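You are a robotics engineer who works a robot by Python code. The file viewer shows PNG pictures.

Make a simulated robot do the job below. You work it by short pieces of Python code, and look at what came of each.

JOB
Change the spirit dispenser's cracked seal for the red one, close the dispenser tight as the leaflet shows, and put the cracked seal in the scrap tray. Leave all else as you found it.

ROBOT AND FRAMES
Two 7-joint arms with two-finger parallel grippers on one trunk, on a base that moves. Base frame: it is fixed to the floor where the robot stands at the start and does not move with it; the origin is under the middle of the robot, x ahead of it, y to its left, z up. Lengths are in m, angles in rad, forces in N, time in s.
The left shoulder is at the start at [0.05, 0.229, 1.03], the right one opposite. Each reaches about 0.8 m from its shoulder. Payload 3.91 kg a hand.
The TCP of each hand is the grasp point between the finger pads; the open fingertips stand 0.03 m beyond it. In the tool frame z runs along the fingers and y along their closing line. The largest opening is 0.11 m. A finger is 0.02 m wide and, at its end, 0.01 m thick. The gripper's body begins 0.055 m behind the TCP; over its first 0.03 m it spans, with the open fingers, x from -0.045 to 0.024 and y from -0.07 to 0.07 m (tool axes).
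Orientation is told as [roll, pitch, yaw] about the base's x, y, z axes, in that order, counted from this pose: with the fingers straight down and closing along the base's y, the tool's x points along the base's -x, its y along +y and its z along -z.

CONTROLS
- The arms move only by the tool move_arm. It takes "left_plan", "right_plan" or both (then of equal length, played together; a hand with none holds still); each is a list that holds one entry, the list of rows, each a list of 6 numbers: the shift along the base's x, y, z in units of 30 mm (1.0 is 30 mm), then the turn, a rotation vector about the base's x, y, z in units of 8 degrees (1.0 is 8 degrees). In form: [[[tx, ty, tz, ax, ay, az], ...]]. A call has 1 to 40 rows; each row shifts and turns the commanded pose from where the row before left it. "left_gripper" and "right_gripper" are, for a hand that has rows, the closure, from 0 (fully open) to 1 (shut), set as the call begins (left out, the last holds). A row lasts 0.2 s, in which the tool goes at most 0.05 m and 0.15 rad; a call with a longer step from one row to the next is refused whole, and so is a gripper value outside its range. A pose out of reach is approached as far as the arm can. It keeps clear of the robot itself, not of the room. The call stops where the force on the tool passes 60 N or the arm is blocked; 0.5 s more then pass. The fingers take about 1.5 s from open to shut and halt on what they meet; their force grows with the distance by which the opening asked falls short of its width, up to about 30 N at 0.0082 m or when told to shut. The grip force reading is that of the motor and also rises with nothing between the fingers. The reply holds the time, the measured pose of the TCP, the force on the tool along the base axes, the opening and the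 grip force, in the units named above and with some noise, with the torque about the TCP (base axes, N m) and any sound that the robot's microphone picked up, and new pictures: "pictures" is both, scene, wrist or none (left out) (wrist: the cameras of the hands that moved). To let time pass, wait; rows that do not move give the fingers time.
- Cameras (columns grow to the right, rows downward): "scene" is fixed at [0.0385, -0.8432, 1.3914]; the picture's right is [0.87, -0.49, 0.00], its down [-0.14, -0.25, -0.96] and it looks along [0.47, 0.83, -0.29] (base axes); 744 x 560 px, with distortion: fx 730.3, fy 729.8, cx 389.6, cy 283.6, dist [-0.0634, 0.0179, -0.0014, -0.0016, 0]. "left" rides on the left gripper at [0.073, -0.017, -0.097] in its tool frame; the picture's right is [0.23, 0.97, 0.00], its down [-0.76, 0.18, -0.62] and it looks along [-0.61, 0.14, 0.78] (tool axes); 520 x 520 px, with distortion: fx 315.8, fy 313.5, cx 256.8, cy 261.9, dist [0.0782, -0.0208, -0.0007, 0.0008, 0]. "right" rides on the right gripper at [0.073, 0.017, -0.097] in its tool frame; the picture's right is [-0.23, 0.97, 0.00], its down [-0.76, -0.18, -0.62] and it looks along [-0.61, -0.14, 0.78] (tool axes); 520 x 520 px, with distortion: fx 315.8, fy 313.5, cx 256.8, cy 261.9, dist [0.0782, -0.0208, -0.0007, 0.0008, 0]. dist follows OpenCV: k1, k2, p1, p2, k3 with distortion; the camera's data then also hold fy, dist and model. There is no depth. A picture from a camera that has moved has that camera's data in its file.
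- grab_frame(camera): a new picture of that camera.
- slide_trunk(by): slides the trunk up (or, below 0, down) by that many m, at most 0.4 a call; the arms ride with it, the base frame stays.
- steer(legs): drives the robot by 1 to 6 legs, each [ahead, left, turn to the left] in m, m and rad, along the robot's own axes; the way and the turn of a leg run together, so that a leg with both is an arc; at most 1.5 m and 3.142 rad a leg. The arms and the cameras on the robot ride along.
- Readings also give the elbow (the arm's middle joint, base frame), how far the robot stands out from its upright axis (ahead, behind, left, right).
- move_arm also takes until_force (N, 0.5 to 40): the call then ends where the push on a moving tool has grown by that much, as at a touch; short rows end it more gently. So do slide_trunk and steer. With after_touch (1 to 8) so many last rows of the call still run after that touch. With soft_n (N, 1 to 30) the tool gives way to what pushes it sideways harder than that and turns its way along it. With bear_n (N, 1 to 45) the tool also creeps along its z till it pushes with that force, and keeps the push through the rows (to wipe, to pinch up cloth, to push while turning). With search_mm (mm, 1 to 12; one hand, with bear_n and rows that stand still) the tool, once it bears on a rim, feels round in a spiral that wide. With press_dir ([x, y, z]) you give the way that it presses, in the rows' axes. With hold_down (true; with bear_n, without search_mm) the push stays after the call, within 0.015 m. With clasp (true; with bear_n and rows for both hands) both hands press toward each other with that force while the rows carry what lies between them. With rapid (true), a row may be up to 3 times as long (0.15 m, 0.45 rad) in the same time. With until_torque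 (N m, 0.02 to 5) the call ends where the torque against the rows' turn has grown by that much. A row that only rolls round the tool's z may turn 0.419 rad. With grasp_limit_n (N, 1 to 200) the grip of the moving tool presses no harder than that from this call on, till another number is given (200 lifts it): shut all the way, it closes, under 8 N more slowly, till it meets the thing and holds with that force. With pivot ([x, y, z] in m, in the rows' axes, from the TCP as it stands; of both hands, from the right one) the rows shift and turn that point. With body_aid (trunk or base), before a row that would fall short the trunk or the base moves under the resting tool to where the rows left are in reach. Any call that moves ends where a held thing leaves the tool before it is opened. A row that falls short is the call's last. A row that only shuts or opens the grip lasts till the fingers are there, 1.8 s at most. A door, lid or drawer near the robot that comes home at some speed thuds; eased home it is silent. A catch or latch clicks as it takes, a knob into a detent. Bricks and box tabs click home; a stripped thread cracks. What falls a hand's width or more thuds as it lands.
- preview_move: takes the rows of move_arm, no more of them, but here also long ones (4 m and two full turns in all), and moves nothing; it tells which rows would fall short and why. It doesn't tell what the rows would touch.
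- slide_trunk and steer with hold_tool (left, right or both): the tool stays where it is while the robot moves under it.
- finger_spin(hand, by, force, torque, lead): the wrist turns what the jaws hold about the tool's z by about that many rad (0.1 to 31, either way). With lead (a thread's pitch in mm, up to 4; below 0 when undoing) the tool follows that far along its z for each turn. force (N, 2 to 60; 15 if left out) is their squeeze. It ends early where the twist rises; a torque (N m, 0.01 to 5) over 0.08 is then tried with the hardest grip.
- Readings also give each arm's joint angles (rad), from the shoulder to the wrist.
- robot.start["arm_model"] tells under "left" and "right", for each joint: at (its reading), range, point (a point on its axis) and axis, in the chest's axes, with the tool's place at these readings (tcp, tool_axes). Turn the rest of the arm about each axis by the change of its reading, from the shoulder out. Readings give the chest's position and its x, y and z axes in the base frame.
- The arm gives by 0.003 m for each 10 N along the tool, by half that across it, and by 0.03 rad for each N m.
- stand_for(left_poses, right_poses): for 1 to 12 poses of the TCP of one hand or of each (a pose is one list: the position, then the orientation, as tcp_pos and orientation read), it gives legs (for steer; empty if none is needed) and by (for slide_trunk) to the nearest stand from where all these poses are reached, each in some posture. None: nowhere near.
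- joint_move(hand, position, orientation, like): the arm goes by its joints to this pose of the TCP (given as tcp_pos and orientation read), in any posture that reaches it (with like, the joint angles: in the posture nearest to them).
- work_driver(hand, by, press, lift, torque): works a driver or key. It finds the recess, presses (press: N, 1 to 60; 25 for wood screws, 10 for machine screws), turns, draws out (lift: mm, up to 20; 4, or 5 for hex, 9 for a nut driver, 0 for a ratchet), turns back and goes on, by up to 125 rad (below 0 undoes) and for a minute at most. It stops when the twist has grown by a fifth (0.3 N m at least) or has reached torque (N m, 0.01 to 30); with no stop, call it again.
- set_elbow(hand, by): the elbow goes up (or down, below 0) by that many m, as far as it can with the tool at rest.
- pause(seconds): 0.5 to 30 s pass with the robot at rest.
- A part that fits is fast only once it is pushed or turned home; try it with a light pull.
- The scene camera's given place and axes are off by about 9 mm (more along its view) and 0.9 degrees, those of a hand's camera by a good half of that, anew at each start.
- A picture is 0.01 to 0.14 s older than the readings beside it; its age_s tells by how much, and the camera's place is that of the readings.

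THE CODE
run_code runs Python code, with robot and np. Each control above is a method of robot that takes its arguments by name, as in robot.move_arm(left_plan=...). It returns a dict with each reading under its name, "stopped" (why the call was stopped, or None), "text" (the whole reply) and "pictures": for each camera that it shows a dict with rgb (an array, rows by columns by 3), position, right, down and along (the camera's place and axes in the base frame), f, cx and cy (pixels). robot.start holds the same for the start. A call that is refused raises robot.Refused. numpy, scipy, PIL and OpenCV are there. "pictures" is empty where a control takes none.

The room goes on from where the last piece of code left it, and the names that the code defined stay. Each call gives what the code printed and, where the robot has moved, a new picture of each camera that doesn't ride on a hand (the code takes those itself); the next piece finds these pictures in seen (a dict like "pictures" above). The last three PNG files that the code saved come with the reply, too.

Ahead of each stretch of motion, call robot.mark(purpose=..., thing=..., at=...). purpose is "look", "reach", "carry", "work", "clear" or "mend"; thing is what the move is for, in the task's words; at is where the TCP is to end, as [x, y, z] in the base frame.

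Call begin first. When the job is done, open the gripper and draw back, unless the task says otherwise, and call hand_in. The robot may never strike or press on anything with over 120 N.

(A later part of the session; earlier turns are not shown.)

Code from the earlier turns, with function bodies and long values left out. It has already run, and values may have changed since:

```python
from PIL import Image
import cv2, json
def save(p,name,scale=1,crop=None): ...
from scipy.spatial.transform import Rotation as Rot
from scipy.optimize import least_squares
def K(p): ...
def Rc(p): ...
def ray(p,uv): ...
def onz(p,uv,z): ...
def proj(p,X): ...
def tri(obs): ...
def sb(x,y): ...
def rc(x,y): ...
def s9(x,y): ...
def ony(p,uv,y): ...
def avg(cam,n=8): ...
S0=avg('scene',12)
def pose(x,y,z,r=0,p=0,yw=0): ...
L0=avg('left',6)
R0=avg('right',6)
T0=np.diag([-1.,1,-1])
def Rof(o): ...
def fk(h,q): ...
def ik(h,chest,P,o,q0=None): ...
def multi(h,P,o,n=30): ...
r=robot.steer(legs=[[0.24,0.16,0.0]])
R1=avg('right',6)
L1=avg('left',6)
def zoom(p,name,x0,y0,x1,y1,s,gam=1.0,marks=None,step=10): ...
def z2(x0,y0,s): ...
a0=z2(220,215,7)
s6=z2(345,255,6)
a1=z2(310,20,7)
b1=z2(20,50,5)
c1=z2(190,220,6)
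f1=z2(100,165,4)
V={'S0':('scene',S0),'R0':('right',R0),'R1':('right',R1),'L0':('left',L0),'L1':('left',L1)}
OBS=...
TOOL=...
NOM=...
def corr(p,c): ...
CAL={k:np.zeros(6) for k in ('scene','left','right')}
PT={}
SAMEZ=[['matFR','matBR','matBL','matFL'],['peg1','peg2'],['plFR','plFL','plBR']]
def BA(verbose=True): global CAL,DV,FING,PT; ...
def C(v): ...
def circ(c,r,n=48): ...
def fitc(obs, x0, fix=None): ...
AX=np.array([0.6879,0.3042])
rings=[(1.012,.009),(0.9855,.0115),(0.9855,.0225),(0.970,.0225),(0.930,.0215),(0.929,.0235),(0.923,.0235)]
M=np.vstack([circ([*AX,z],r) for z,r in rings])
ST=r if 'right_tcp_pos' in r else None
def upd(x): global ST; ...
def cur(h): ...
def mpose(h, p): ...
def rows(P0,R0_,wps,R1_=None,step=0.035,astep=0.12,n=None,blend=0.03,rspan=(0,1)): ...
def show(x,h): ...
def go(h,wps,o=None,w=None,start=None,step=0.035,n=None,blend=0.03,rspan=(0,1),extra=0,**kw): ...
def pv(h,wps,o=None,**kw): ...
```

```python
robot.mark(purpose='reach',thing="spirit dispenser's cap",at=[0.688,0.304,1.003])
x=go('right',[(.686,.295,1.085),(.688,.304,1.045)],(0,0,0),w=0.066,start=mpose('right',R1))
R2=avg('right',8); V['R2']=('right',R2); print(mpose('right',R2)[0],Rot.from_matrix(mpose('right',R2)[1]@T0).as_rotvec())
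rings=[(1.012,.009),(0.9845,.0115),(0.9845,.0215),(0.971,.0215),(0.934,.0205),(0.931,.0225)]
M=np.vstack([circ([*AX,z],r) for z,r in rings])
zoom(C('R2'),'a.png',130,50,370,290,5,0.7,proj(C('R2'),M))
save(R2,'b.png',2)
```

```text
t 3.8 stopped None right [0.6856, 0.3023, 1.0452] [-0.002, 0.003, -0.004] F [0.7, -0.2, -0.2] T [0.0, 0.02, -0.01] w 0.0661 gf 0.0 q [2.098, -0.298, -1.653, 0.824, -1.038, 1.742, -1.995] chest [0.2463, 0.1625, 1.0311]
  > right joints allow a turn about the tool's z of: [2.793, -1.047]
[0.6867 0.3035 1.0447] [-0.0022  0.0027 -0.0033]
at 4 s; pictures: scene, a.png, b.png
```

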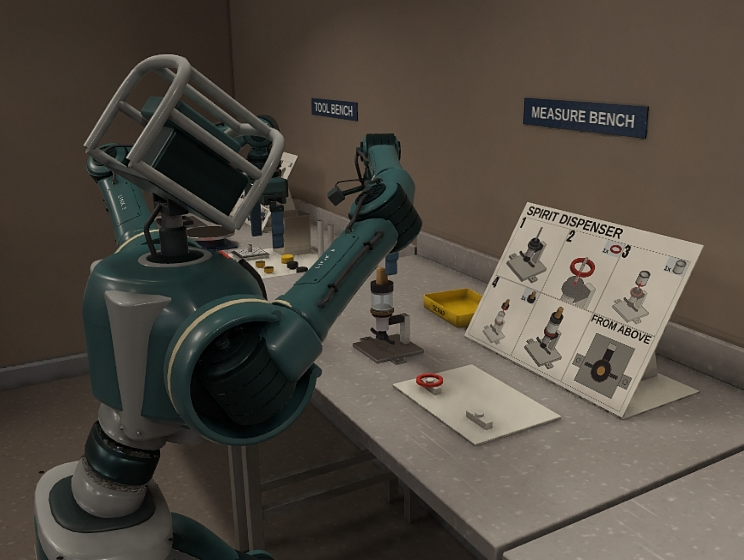

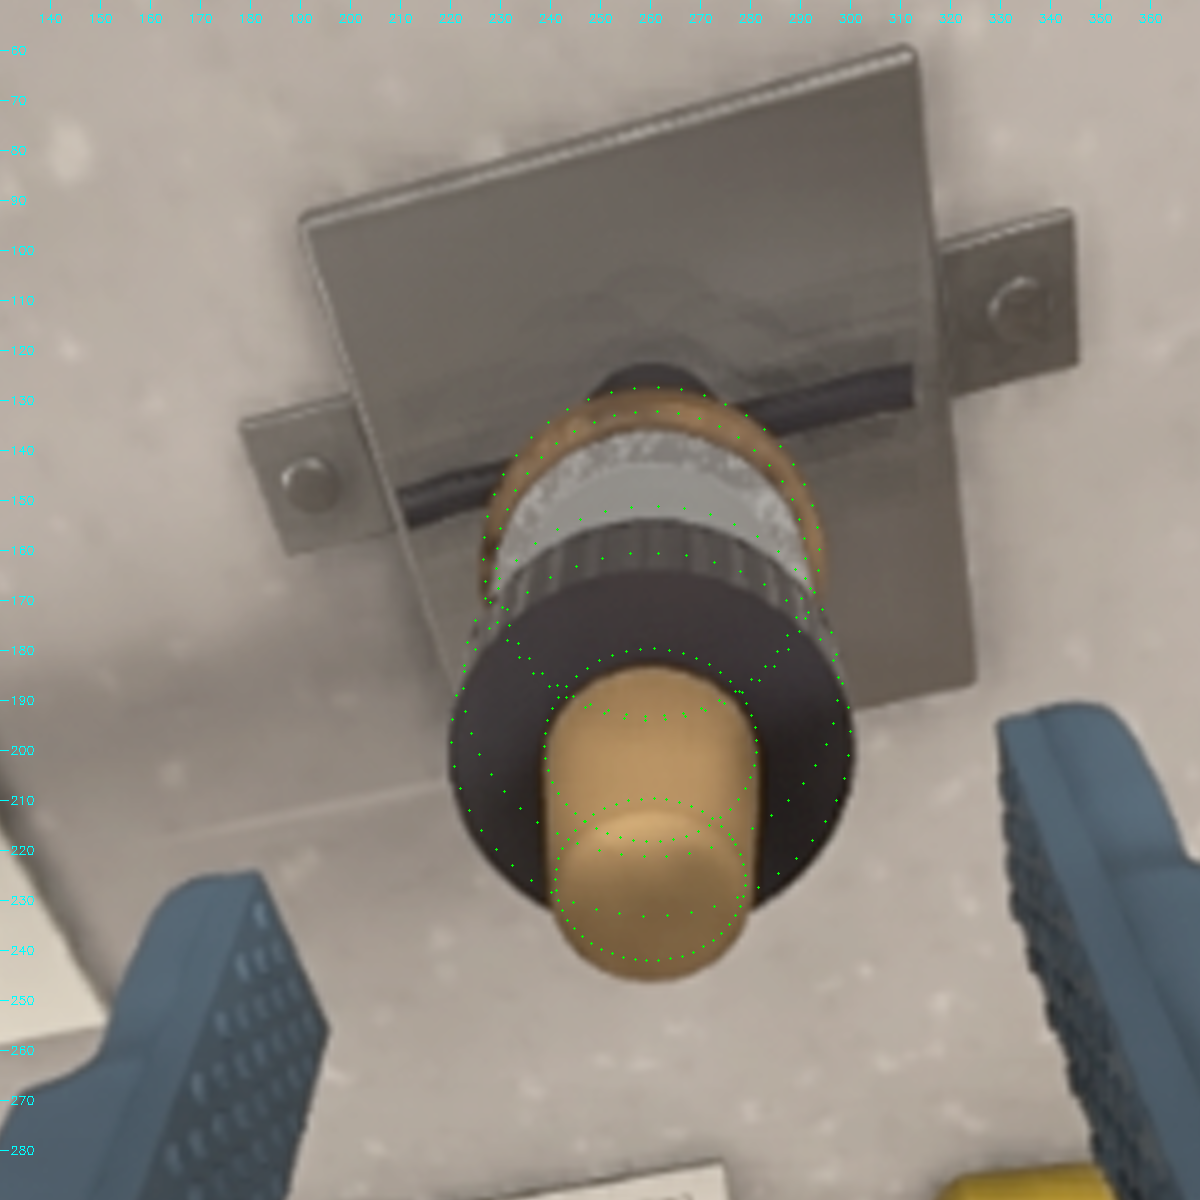

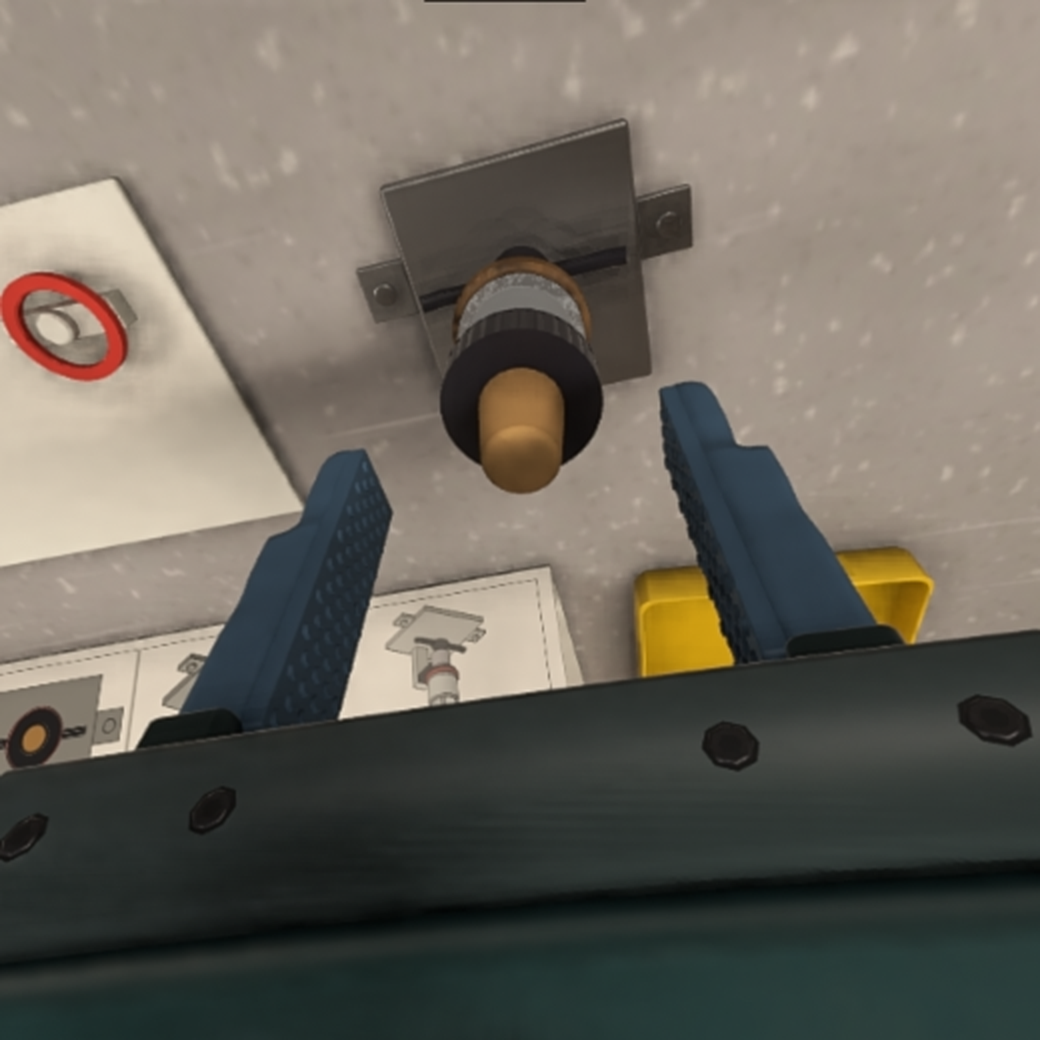

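```python
for i in range(4):
    g=robot.grab_frame(camera='right'); p=g['pictures']['right']; print(p['position'],p['along'],g['text'][:200],g['taken'])
a2=z2(130,50,5)
OBS['plFR']['R2']=a2(304,224); OBS['plFL']['R2']=a2(915,54); OBS['cork']['R2']=a2(651,896)
OBS['scrR']={'R1':a1(121,598),'R2':a2(309,485)}; OBS['scrL']={'R1':a1(968,367),'R2':a2(1022,313)}
OBS['leafL']['R2']=a2(724,1164)
TOOL['right']+=[((.01,-.033,.03),a2(259,873)),((-.01,-.033,.03),a2(329,1028)),((.01,.033,.03),a2(997,722))]
zoom(R2,'a.png',0,80,170,270,6,1)
BA()
```

```text
[0.6135 0.3212 1.1419] [ 0.6055 -0.1456 -0.7825] taken 
[0.6135 0.3212 1.1419] [ 0.6055 -0.1456 -0.7825] taken 
[0.6135 0.3212 1.1419] [ 0.6055 -0.1456 -0.7825] taken 
[0.6135 0.3212 1.1419] [ 0.6055 -0.1456 -0.7825] taken 
cost 17.30182512906312 fing [-0.0004  0.0008 -0.    ]
{'scene': array([ 0.0048, -0.003 , -0.0001, -0.0058,  0.0058,  0.0041]), 'left': array([ 0.0033,  0.0009,  0.0012, -0.001 ,  0.002 ,  0.0011]), 'right': array([ 0.0001, -0.0034, -0.0016,  0.0055, -0.0033, -0.0044])}
matFR [ 0.6237 -0.0857  0.8522]
matBR [ 0.7933 -0.0859  0.8523]
matBL [0.7929 0.1539 0.8523]
matFL [0.6238 0.1537 0.8522]
peg2 [ 0.6678 -0.0362  0.8698]
peg1 [0.6681 0.1038 0.8701]
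red [0.6686 0.1071 0.868 ]
plFR [0.6501 0.2554 0.8531]
plFL [0.6498 0.3539 0.8531]
plBR [0.753  0.2556 0.8532]
cork [0.688  0.3042 1.0135]
post [0.7394 0.3042 0.9129]
leafL [0.8669 0.2816 0.8522]
scrR [0.6881 0.2421 0.8557]
scrL [0.6889 0.3667 0.8541]
S0 {'matFR': [0.2, -0.1], 'matBR': [0.0, 0.0], 'matBL': [-0.0, 0.3], 'matFL': [0.2, -0.4], 'peg2': [0.0, -0.4], 'peg1': [-0.0, 0.6], 'red': [-0.3, 0.2], 'plFR': [-0.1, -0.0], 'plFL': [0.1, -0.3], 'plBR': [0.1, 0.2], 'cork': [0.2, -0.1], 'post': [-1.0, 0.2], 'leafL': [0.4, -0.1]}
R0 {'matFR': [0.1, 0.1], 'matBR': [-0.1, -0.2], 'matBL': [-0.1, 0.0], 'peg2': [0.2, -0.0], 'peg1': [0.1, -0.1], 'red': [-0.1, 0.2]}
R1 {'matFR': [-0.0, -0.2], 'matBR': [0.1, 0.1], 'matBL': [0.2, 0.0], 'matFL': [-0.1, -0.1], 'peg2': [-0.2, 0.0], 'peg1': [0.1, 0.1], 'red': [0.0, 0.0], 'plFR': [-0.0, -0.3], 'plFL': [-0.3, -0.2], 'plBR': [0.1, -0.0], 'cork': [0.1, 0.1], 'post': [-0.1, 0.3], 'leafL': [0.2, -0.1], 'scrR': [-0.0, -0.1], 'scrL': [0.1, 0.5]}
R2 {'plFR': [-0.0, 0.3], 'plFL': [0.2, 0.1], 'cork': [-0.0, -0.1], 'leafL': [-0.2, -0.1], 'scrR': [0.0, 0.1], 'scrL': [-0.1, -0.3]}
right [[-0.5, 0.4], [0.1, 0.4], [0.4, -0.1], [-0.4, -1.0], [0.3, -0.3], [0.5, 0.5], [-0.4, 0.1]]
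left [[-0.0, -0.1], [0.1, 0.0], [-0.2, 0.1], [0.2, 0.1]]
at 4 s; pictures: a.png
```

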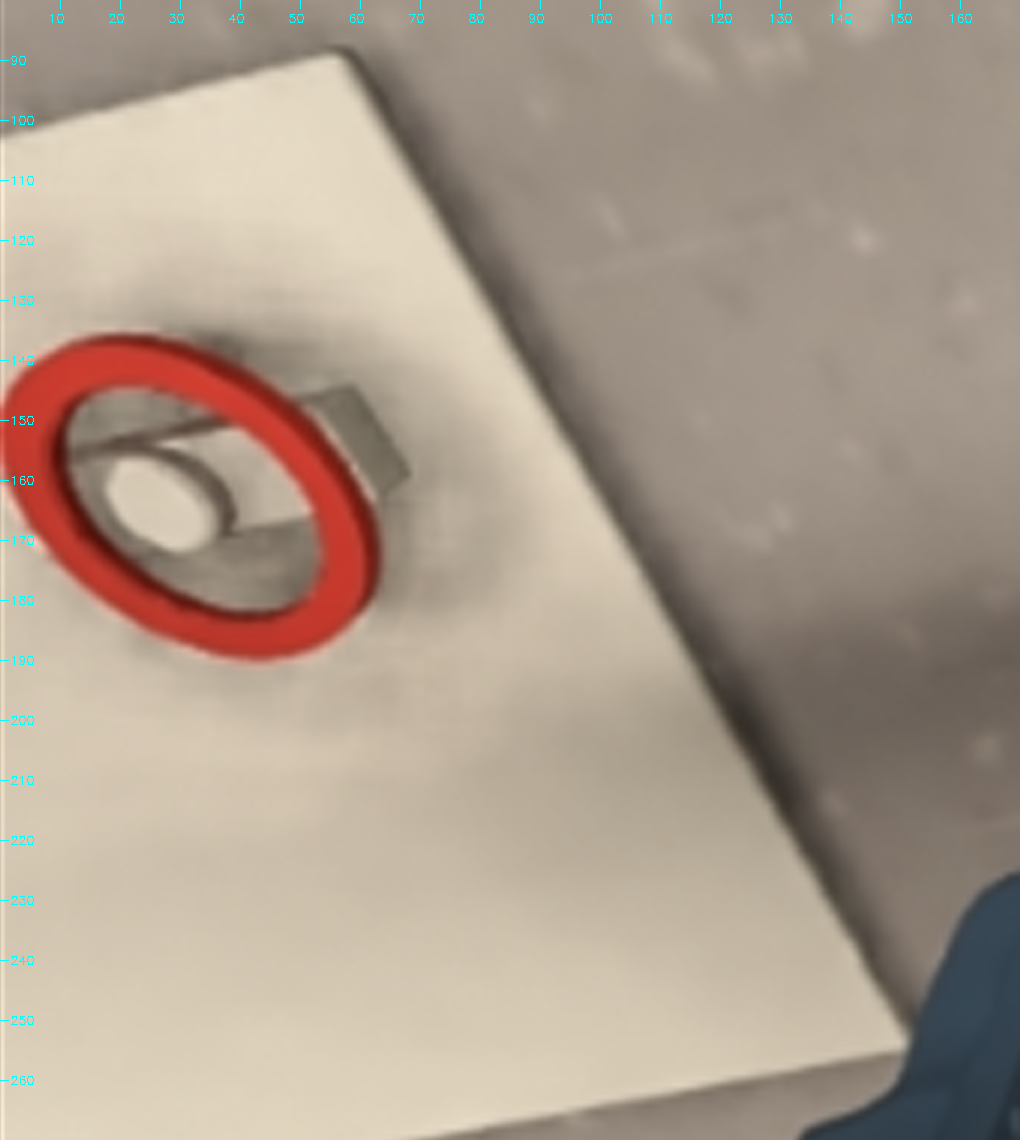

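```python
def now(h):
    p=robot.grab_frame(camera=h)['pictures'][h]; return mpose(h,p)
def pn(h):
    P,R=now(h); print(h,'pose',P,Rot.from_matrix(R@T0).as_euler('xyz')); return P,R
AX=np.array([0.688,0.3042])
x=go('right',[(*AX,1.004)],(0,0,-0.7),start=now('right'),n=6)
pn('right')
R3=avg('right',8); V['R3']=('right',R3)
rings=[(1.0135,.009),(0.986,.0115),(0.986,.0215),(0.9725,.0215),(0.9355,.0205),(0.932,.0225)]
M=np.vstack([circ([*AX,z],r) for z,r in rings])
zoom(C('R3'),'a.png',130,70,390,340,4.5,0.7,proj(C('R3'),M))
S=avg('scene',4); zoom(corr(S,CAL['scene']),'b.png',345,240,430,345,9,0.7)
```

```text
t 5.4 stopped None right [0.6874, 0.3037, 1.006] [0.0, -0.004, -0.702] F [-1.0, -0.1, -0.2] T [-0.01, 0.02, 0.05] w 0.0661 gf 0.0 q [2.093, -0.283, -1.778, 0.915, -0.965, 1.614, -1.286] chest [0.2462, 0.1625, 1.031]
  > right joints allow a turn about the tool's z of: [2.269, -1.745]
right pose [0.6879 0.3048 1.0064] [-0.0005 -0.0014 -0.7015]
at 5 s; pictures: scene, a.png, b.png
```

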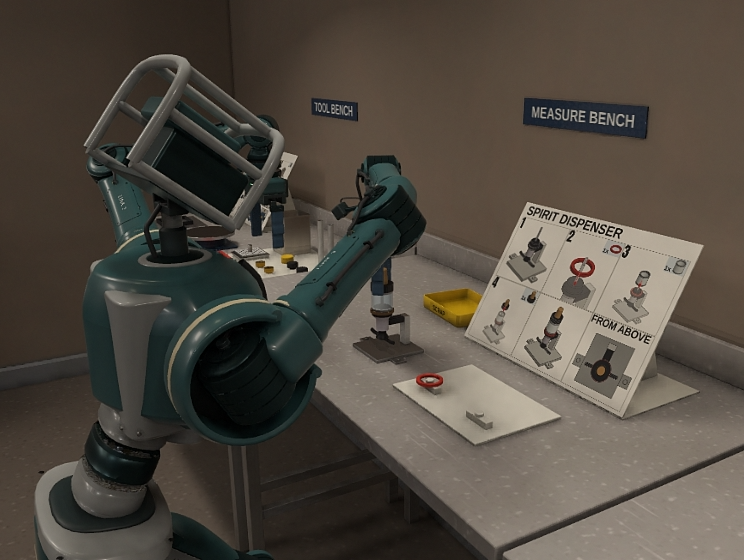

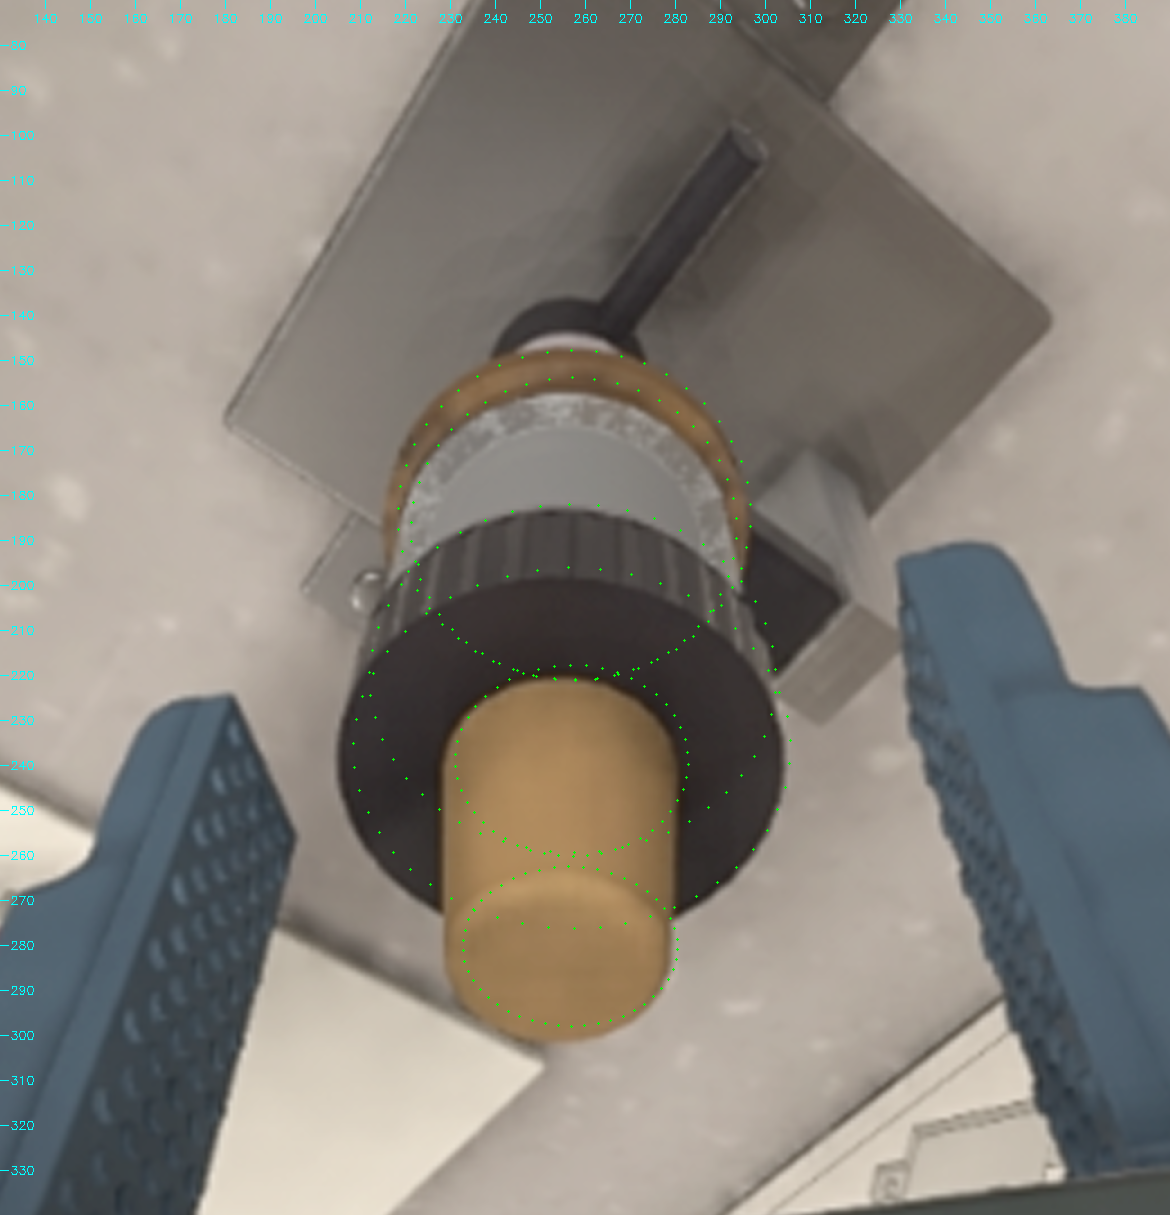

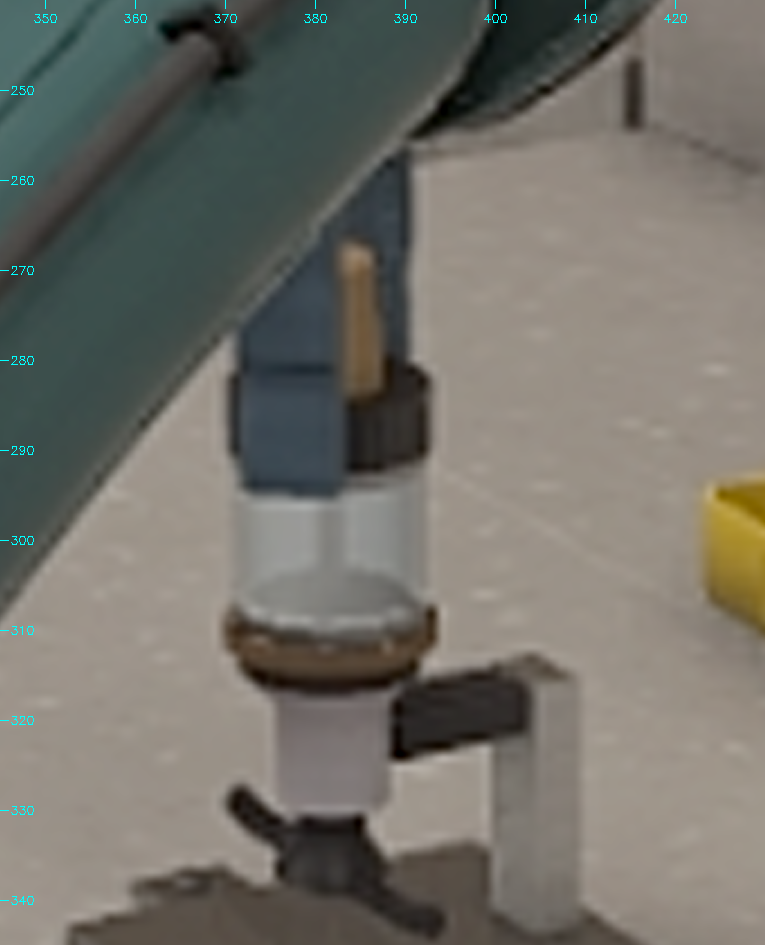

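```python
a3=z2(130,70,4.5); d2=z2(0,80,6)
OBS['cork']['R3']=a3(558,956); OBS['plFR']['R3']=a3(226,421); OBS['matBL']['R3']=a3(546,1062); OBS['matBL']['R2']=d2(912,1050); OBS['matFL']['R2']=d2(340,51)
OBS['peg1']['R2']=d2(162,505); OBS['plBL']={'R2':a2(976,684),'R3':a3(1054,322)}
SAMEZ[2].append('plBL')
BA()
print(DV)
cap=fitc([(C('R3'),[a3(*u) for u in [(338,765),(355,690),(420,618),(562,576),(700,620),(765,690),(784,765),(760,840),(700,902),(400,882),(355,830)]]),
          (C('R2'),[a2(*u) for u in [(448,752),(470,675),(540,600),(651,569),(760,600),(835,675),(856,752),(830,838),(770,898),(530,896),(470,835)]]),
          (C('R1'),[a1(*u) for u in [(1122,640),(1085,540),(990,497),(880,525),(770,610),(700,715),(683,810),(730,900),(830,928)]])],[.688,.304,.986,.0215]); print(cap)
```

```text
cost 22.566628639889366 fing [-0.0004  0.0011  0.0001]
{'scene': array([ 0.0051, -0.0024,  0.0017, -0.0044,  0.0048,  0.0054]), 'left': array([ 0.0033,  0.001 ,  0.0005, -0.001 ,  0.002 ,  0.0011]), 'right': array([-0.0002, -0.0031, -0.0026,  0.0067, -0.0016, -0.0033])}
matFR [ 0.6228 -0.0847  0.8534]
matBR [ 0.792  -0.0848  0.8535]
matBL [0.7918 0.1547 0.8536]
matFL [0.6228 0.1541 0.8535]
peg2 [ 0.6668 -0.0353  0.871 ]
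peg1 [0.6672 0.1045 0.8713]
red [0.6676 0.1077 0.8695]
plFR [0.6487 0.2556 0.8553]
plFL [0.6486 0.3539 0.8553]
plBR [0.7515 0.2559 0.8553]
cork [0.687  0.3042 1.0149]
post [0.7381 0.3043 0.9147]
leafL [0.865  0.2819 0.8539]
scrR [0.6869 0.2425 0.8572]
scrL [0.6876 0.3667 0.8563]
plBL [0.7521 0.3536 0.8553]
S0 {'matFR': [0.2, -0.1], 'matBR': [-0.0, -0.1], 'matBL': [0.0, 0.4], 'matFL': [0.2, -0.2], 'peg2': [0.0, -0.4], 'peg1': [0.0, 0.7], 'red': [-0.3, 0.2], 'plFR': [-0.2, -0.2], 'plFL': [0.1, -0.3], 'plBR': [0.1, 0.1], 'cork': [0.2, -0.0], 'post': [-0.9, 0.2], 'leafL': [0.3, -0.1]}
R0 {'matFR': [0.1, 0.1], 'matBR': [-0.1, -0.2], 'matBL': [-0.1, -0.0], 'peg2': [0.2, 0.0], 'peg1': [0.0, -0.1], 'red': [-0.1, 0.3]}
R1 {'matFR': [-0.1, -0.2], 'matBR': [0.1, 0.1], 'matBL': [0.3, 0.1], 'matFL': [-0.1, -0.1], 'peg2': [-0.3, 0.0], 'peg1': [0.2, 0.2], 'red': [0.0, 0.0], 'plFR': [-0.1, -0.5], 'plFL': [-0.3, -0.2], 'plBR': [0.0, -0.0], 'cork': [0.1, 0.1], 'post': [-0.1, 0.3], 'leafL': [0.2, -0.2], 'scrR': [-0.0, -0.1], 'scrL': [0.1, 0.4]}
R2 {'matBL': [0.1, -0.3], 'matFL': [0.1, -0.0], 'peg1': [-0.1, -0.1], 'plFR': [-0.5, 0.2], 'plFL': [0.2, 0.0], 'cork': [0.0, 0.0], 'leafL': [-0.1, 0.0], 'scrR': [0.0, 0.1], 'scrL': [-0.1, -0.3], 'plBL': [-0.0, 0.1]}
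R3 {'matBL': [-0.0, 0.4], 'plFR': [0.6, -0.1], 'cork': [-0.1, -0.1], 'plBL': [-0.0, -0.1]}
right [[-0.3, 0.5], [0.2, 0.5], [0.2, -0.1], [-0.6, -1.1], [0.2, -0.2], [0.4, 0.6], [-0.1, -0.0]]
left [[-0.1, -0.1], [0.1, 0.0], [-0.2, 0.1], [0.2, 0.1]]
{'R0': array([ 0.    ,  0.    ,  0.0001, -0.    ,  0.    ,  0.0002]), 'R1': array([-0.    ,  0.0002, -0.0001, -0.0002, -0.0002, -0.0001]), 'L0': array([-0., -0.,  0.,  0., -0.,  0.]), 'L1': array([-0., -0., -0., -0., -0.,  0.]), 'R2': array([-0.0003, -0.0002, -0.0001,  0.001 , -0.0008, -0.    ]), 'R3': array([ 0.0002, -0.0002,  0.    , -0.0002,  0.0009,  0.0004])}
(array([0.6872, 0.3041, 0.9886, 0.0216]), np.float64(0.3))
at 5 s; pictures: none, as the robot has not moved
```

```python
AX=np.array([0.6871,0.3042])
P,R=now('right')
x=go('right',[(*AX,P[2])],None,w=0.0,start=(P,R),n=2,extra=4)
pn('right')
R4=avg('right',4); zoom(R4,'a.png',130,70,390,340,4,0.7)
```

```text
t 7.1 stopped None right [0.6872, 0.3029, 1.0054] [-0.002, -0.004, -0.698] F [1.7, -1.0, -0.2] T [0.25, -0.18, -0.08] w 0.0424 gf 30.0 q [2.093, -0.279, -1.777, 0.925, -0.967, 1.613, -1.286] chest [0.2464, 0.1624, 1.031]
  > left_mean force: [0.02, -0.07, 0.01]
  > right_mean force: [1.76, -1.72, 0.46]
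  > right joints allow a turn about the tool's z of: [2.443, -1.745]
right pose [0.6869 0.3031 1.0057] [-0.0008 -0.0018 -0.697 ]
at 7 s; pictures: scene, a.png
```

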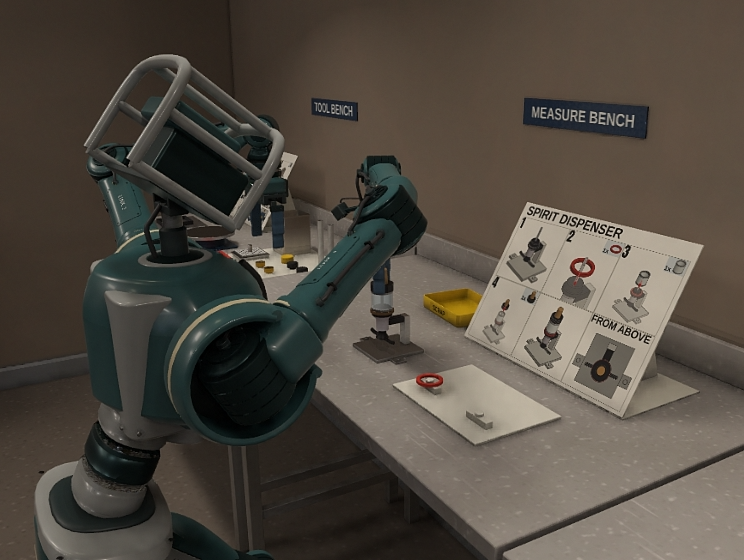

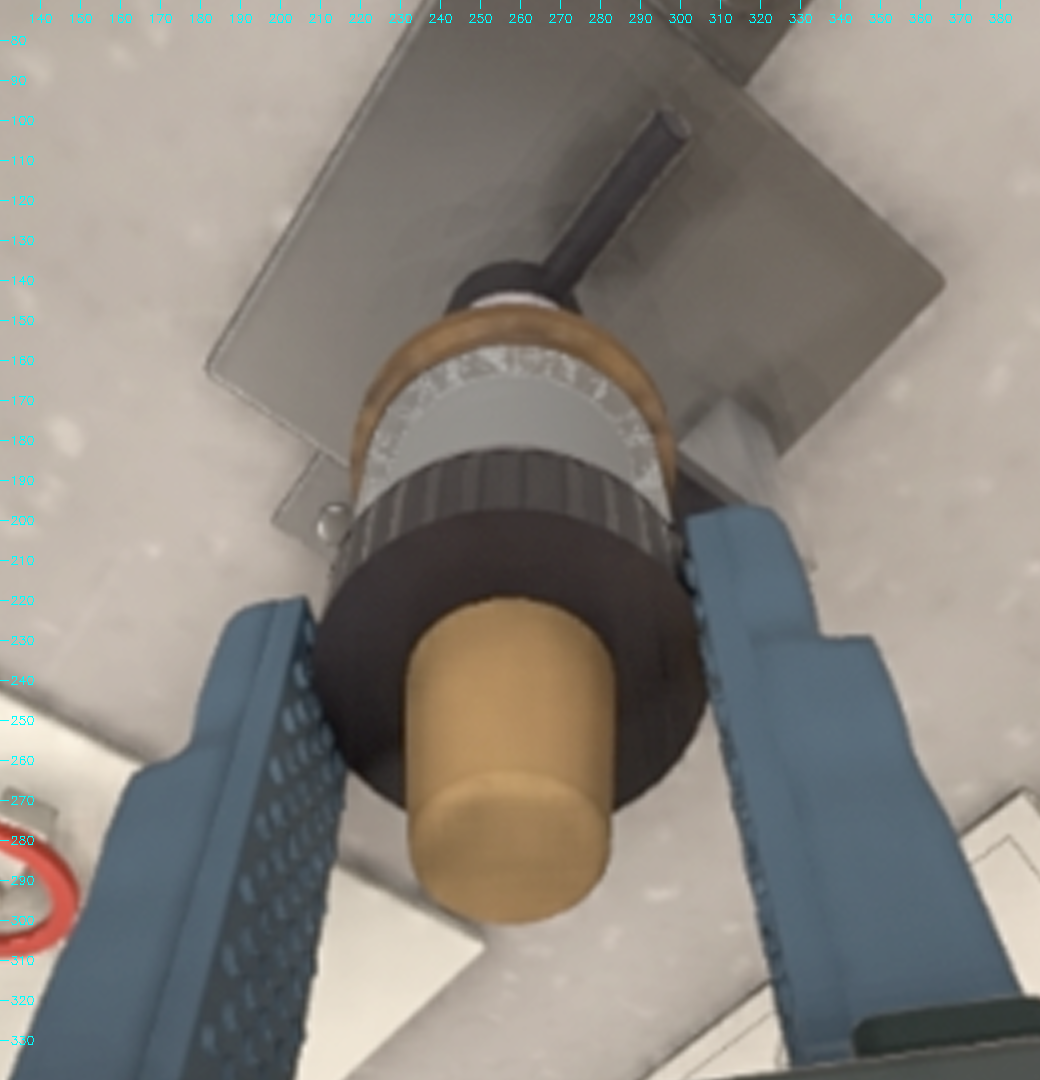

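```python
robot.mark(purpose='work',thing="spirit dispenser's cap",at=[0.687,0.304,1.009])
x=upd(robot.finger_spin(hand='right',by=-6.3,force=30,torque=1.2,lead=-2)); show(x,'right')
pn('right')
R5=avg('right',4); V['R5']=('right',R5)
rings=[(1.0149,.009),(0.9886,.0115),(0.9886,.0216),(0.975,.0216),(0.9375,.0205),(0.934,.0225)]
M=np.vstack([circ([*AX,z],r) for z,r in rings])
zoom(C('R5'),'a.png',130,70,390,340,4,0.7,proj(C('R5'),M))
S=avg('scene',4); zoom(corr(S,CAL['scene']),'b.png',345,240,430,345,9,0.7)
```

```text
t 45.6 stopped None right [0.688, 0.3027, 1.0077] [0.003, -0.009, -0.676] F [0.1, 0.4, 0.5] T [0.02, 0.0, 0.01] w 0.0641 gf 0.0 q [1.974, -0.264, -1.567, 0.93, -1.206, 1.717, -1.246] chest [0.2463, 0.1625, 1.031]
  > left_mean force: [-0.07, 0.12, 0.28]
  > right_mean force: [-0.09, 0.14, 0.08]
  > fingers rolled: -6.301
  > strokes: 4
right pose [0.6862 0.3029 1.0074] [ 0.0064 -0.0082 -0.6767]
at 46 s; pictures: scene, a.png, b.png
```

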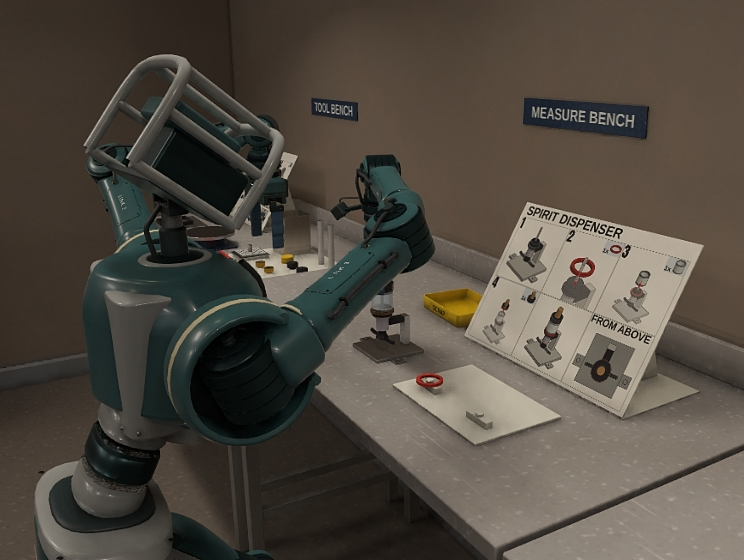

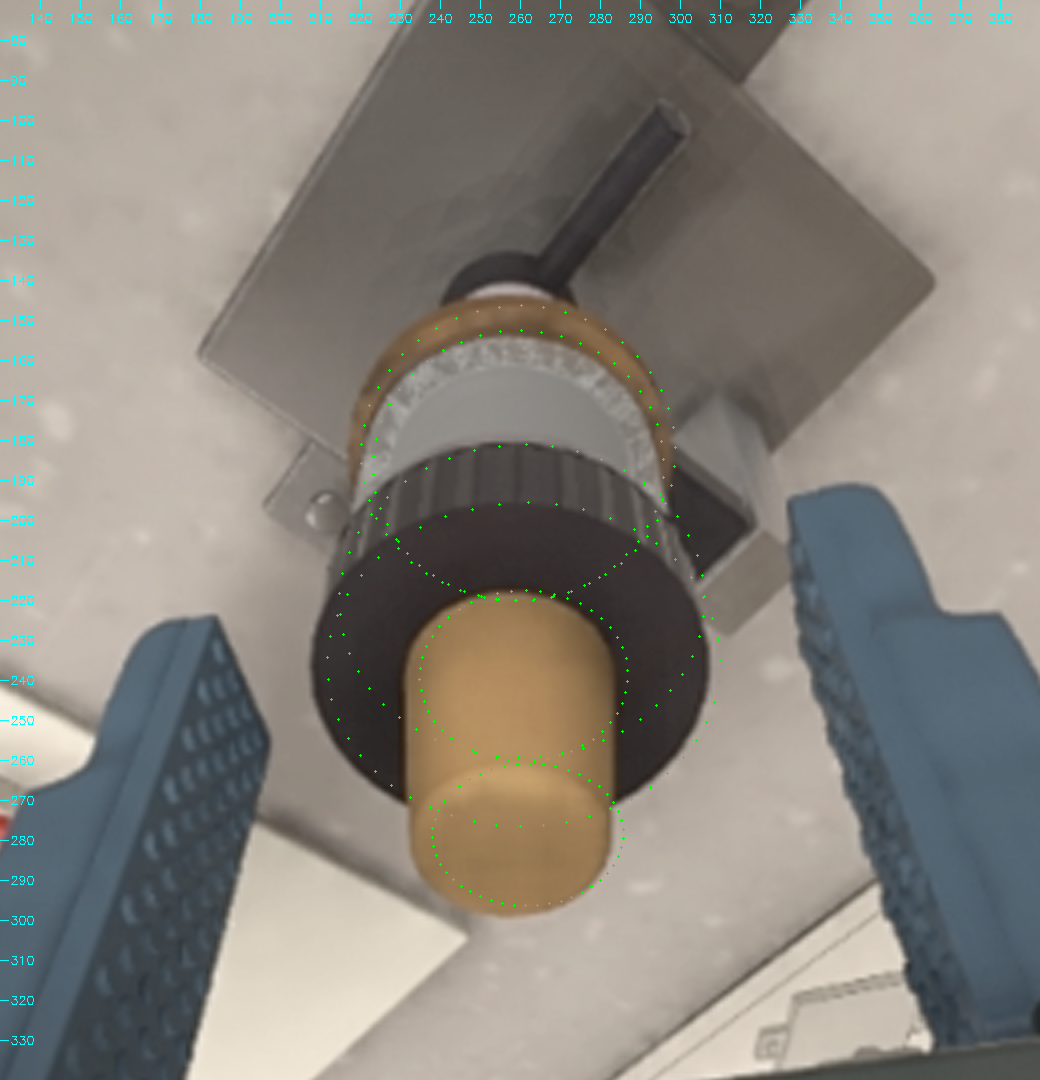

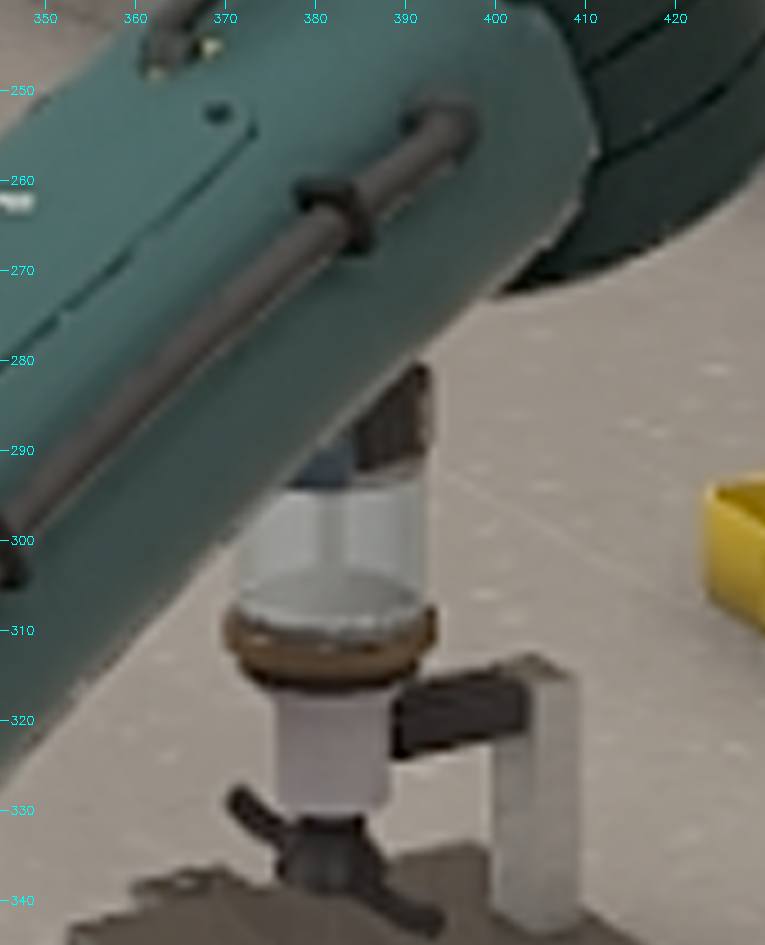

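```python
S5=avg('scene',12)
def prof(p,x0,x1,y0,y1): return p['rgb'][y0:y1,x0:x1].astype(float).mean((1,2))
for p in (S0,S5): print(prof(p,386,391,288,297).round(0), prof(p,390,392,277,285).round(0))
def crop(p,x0,y0,x1,y1,s,gam=.6):
    im=(255*(p['rgb']/255.)**gam).astype(np.uint8)
    return cv2.warpAffine(im,np.array([[s,0,-x0*s],[0,s,-y0*s]],float),(int((x1-x0)*s),int((y1-y0)*s)),flags=cv2.INTER_CUBIC)
Image.fromarray(np.hstack([crop(S0,365,270,400,322,18),crop(S5,365,270,400,322,18)])).save('a.png')
R5=avg('right',10); V['R5']=('right',R5)
Image.fromarray(np.vstack([crop(R3,200,140,315,225,6),crop(R5,200,140,315,225,6)])).save('b.png')
print(x['text'])
```

```text
[ 25.  25.  25.  22.  37.  78.  84. 107. 106.] [120. 116. 118. 100.  22.  25.  27.  27.]
[ 19.  19.  18.  22.  45.  65.  79. 111. 107.] [43. 46. 60. 66. 31. 18. 20. 21.]
time_s: 45.6
left_tcp_pos: [0.5462, 0.5222, 1.0706]
left_orientation: [-0.002, -0.001, -0.003]
left_force: [-1.0, 0.3, -0.4]
left_mean force: [-0.07, 0.12, 0.28]
left_wrist_torque: [0.04, 0.02, 0.02]
left_grip_width: 0.1101
left_grip_force: 0.0
left_joint angles: [0.19, 2.08, 0.307, 2.002, 2.255, -1.772, 0.536]
left_elbow: [0.2895, 0.6572, 1.1885]
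right_tcp_pos: [0.688, 0.3027, 1.0077]
right_orientation: [0.003, -0.009, -0.676]
right_force: [0.1, 0.4, 0.5]
right_mean force: [-0.09, 0.14, 0.08]
right_wrist_torque: [0.02, 0.0, 0.01]
right_grip_width: 0.0641
right_grip_force: 0.0
right_joint angles: [1.974, -0.264, -1.567, 0.93, -1.206, 1.717, -1.246]
right_elbow: [0.5693, 0.0325, 1.1449]
trunk travel left (down, up): [-0.251, 0.252]
robot x, y, heading: [0.2462, 0.1654, -0.002]
stands out: [0.494, 0.295, 0.57, 0.295]
chest position: [0.2463, 0.1625, 1.031]
chest axes: [[1.0, -0.0023, 0.0], [0.0023, 1.0, 0.0], [0.0, 0.0, 1.0]]
fingers rolled: -6.301
strokes: 4
at 46 s; pictures: a.png, b.png
```

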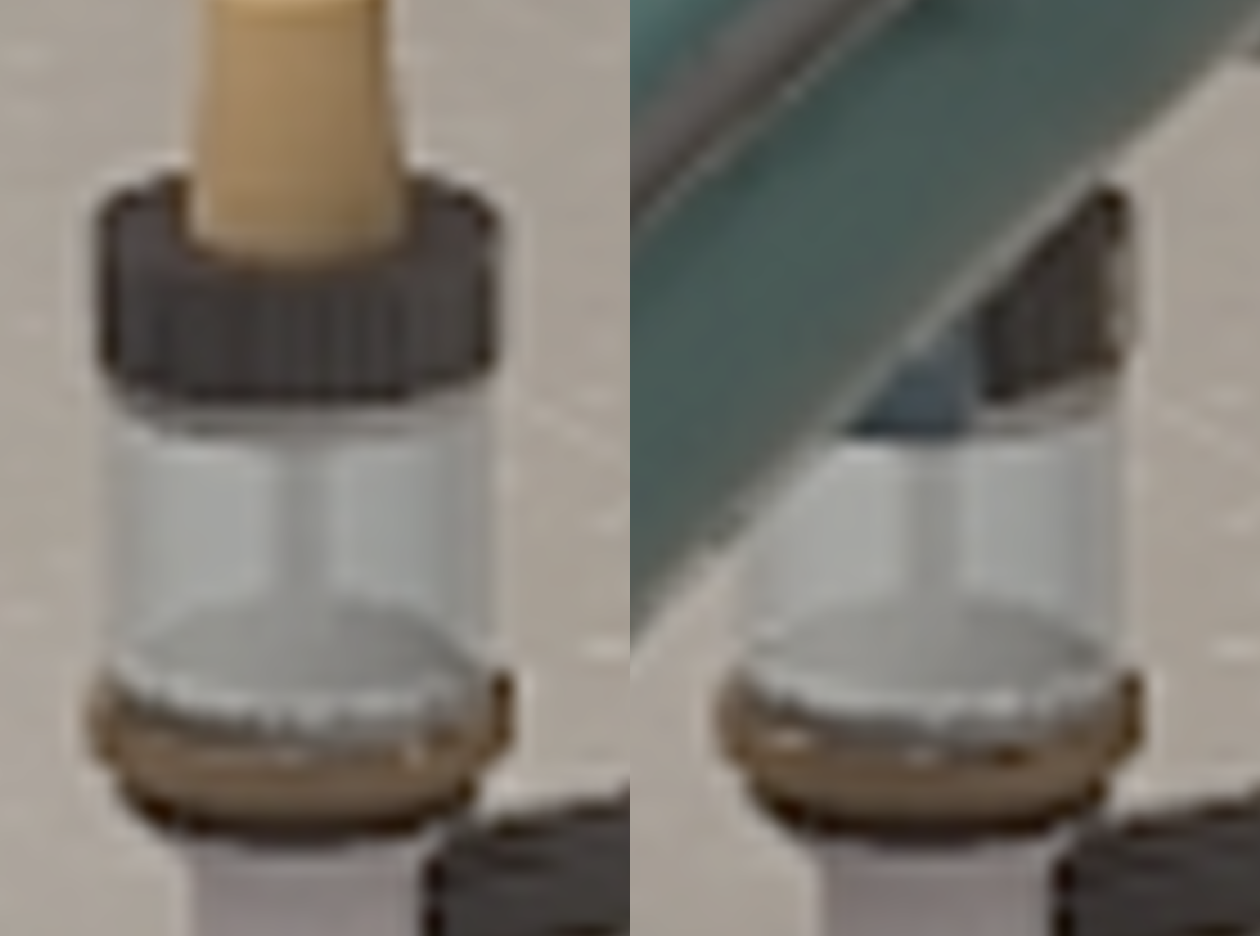

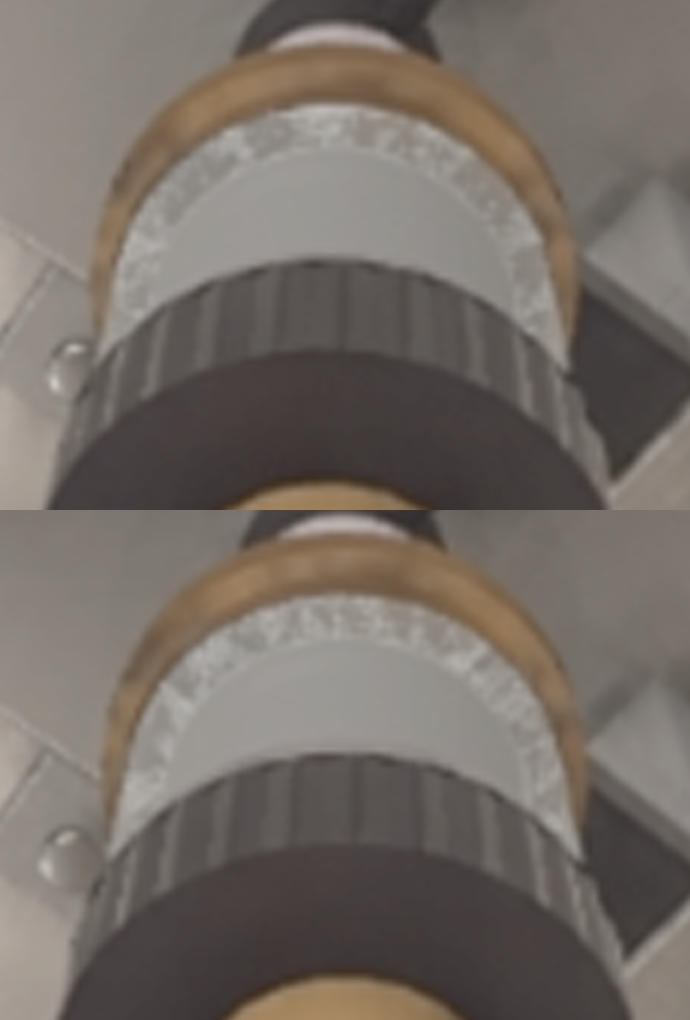

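```python
x=upd(robot.finger_spin(hand='right',by=-19,force=20,lead=-1)); show(x,'right')
pn('right')
R6=avg('right',6); V['R6']=('right',R6)
zoom(C('R6'),'a.png',130,70,390,340,4,0.7,proj(C('R6'),M))
S=avg('scene',6); zoom(corr(S,CAL['scene']),'b.png',345,240,430,345,9,0.7)
```

```text
t 118.8 stopped None right [0.6869, 0.3013, 1.0103] [0.007, -0.006, 0.718] F [0.2, 0.0, 0.3] T [-0.01, 0.01, 0.01] w 0.0639 gf 0.0 q [1.874, -0.267, -1.384, 0.929, -1.389, 1.819, -2.615] chest [0.247, 0.1617, 1.029]
  > left_mean force: [0.13, 0.02, 0.24]
  > right_mean force: [0.02, -0.16, -0.14]
  > fingers rolled: -17.104
  > strokes: 6
right pose [0.6878 0.3027 1.009 ] [ 0.0063 -0.0036  0.7178]
at 119 s; pictures: scene, a.png, b.png
```

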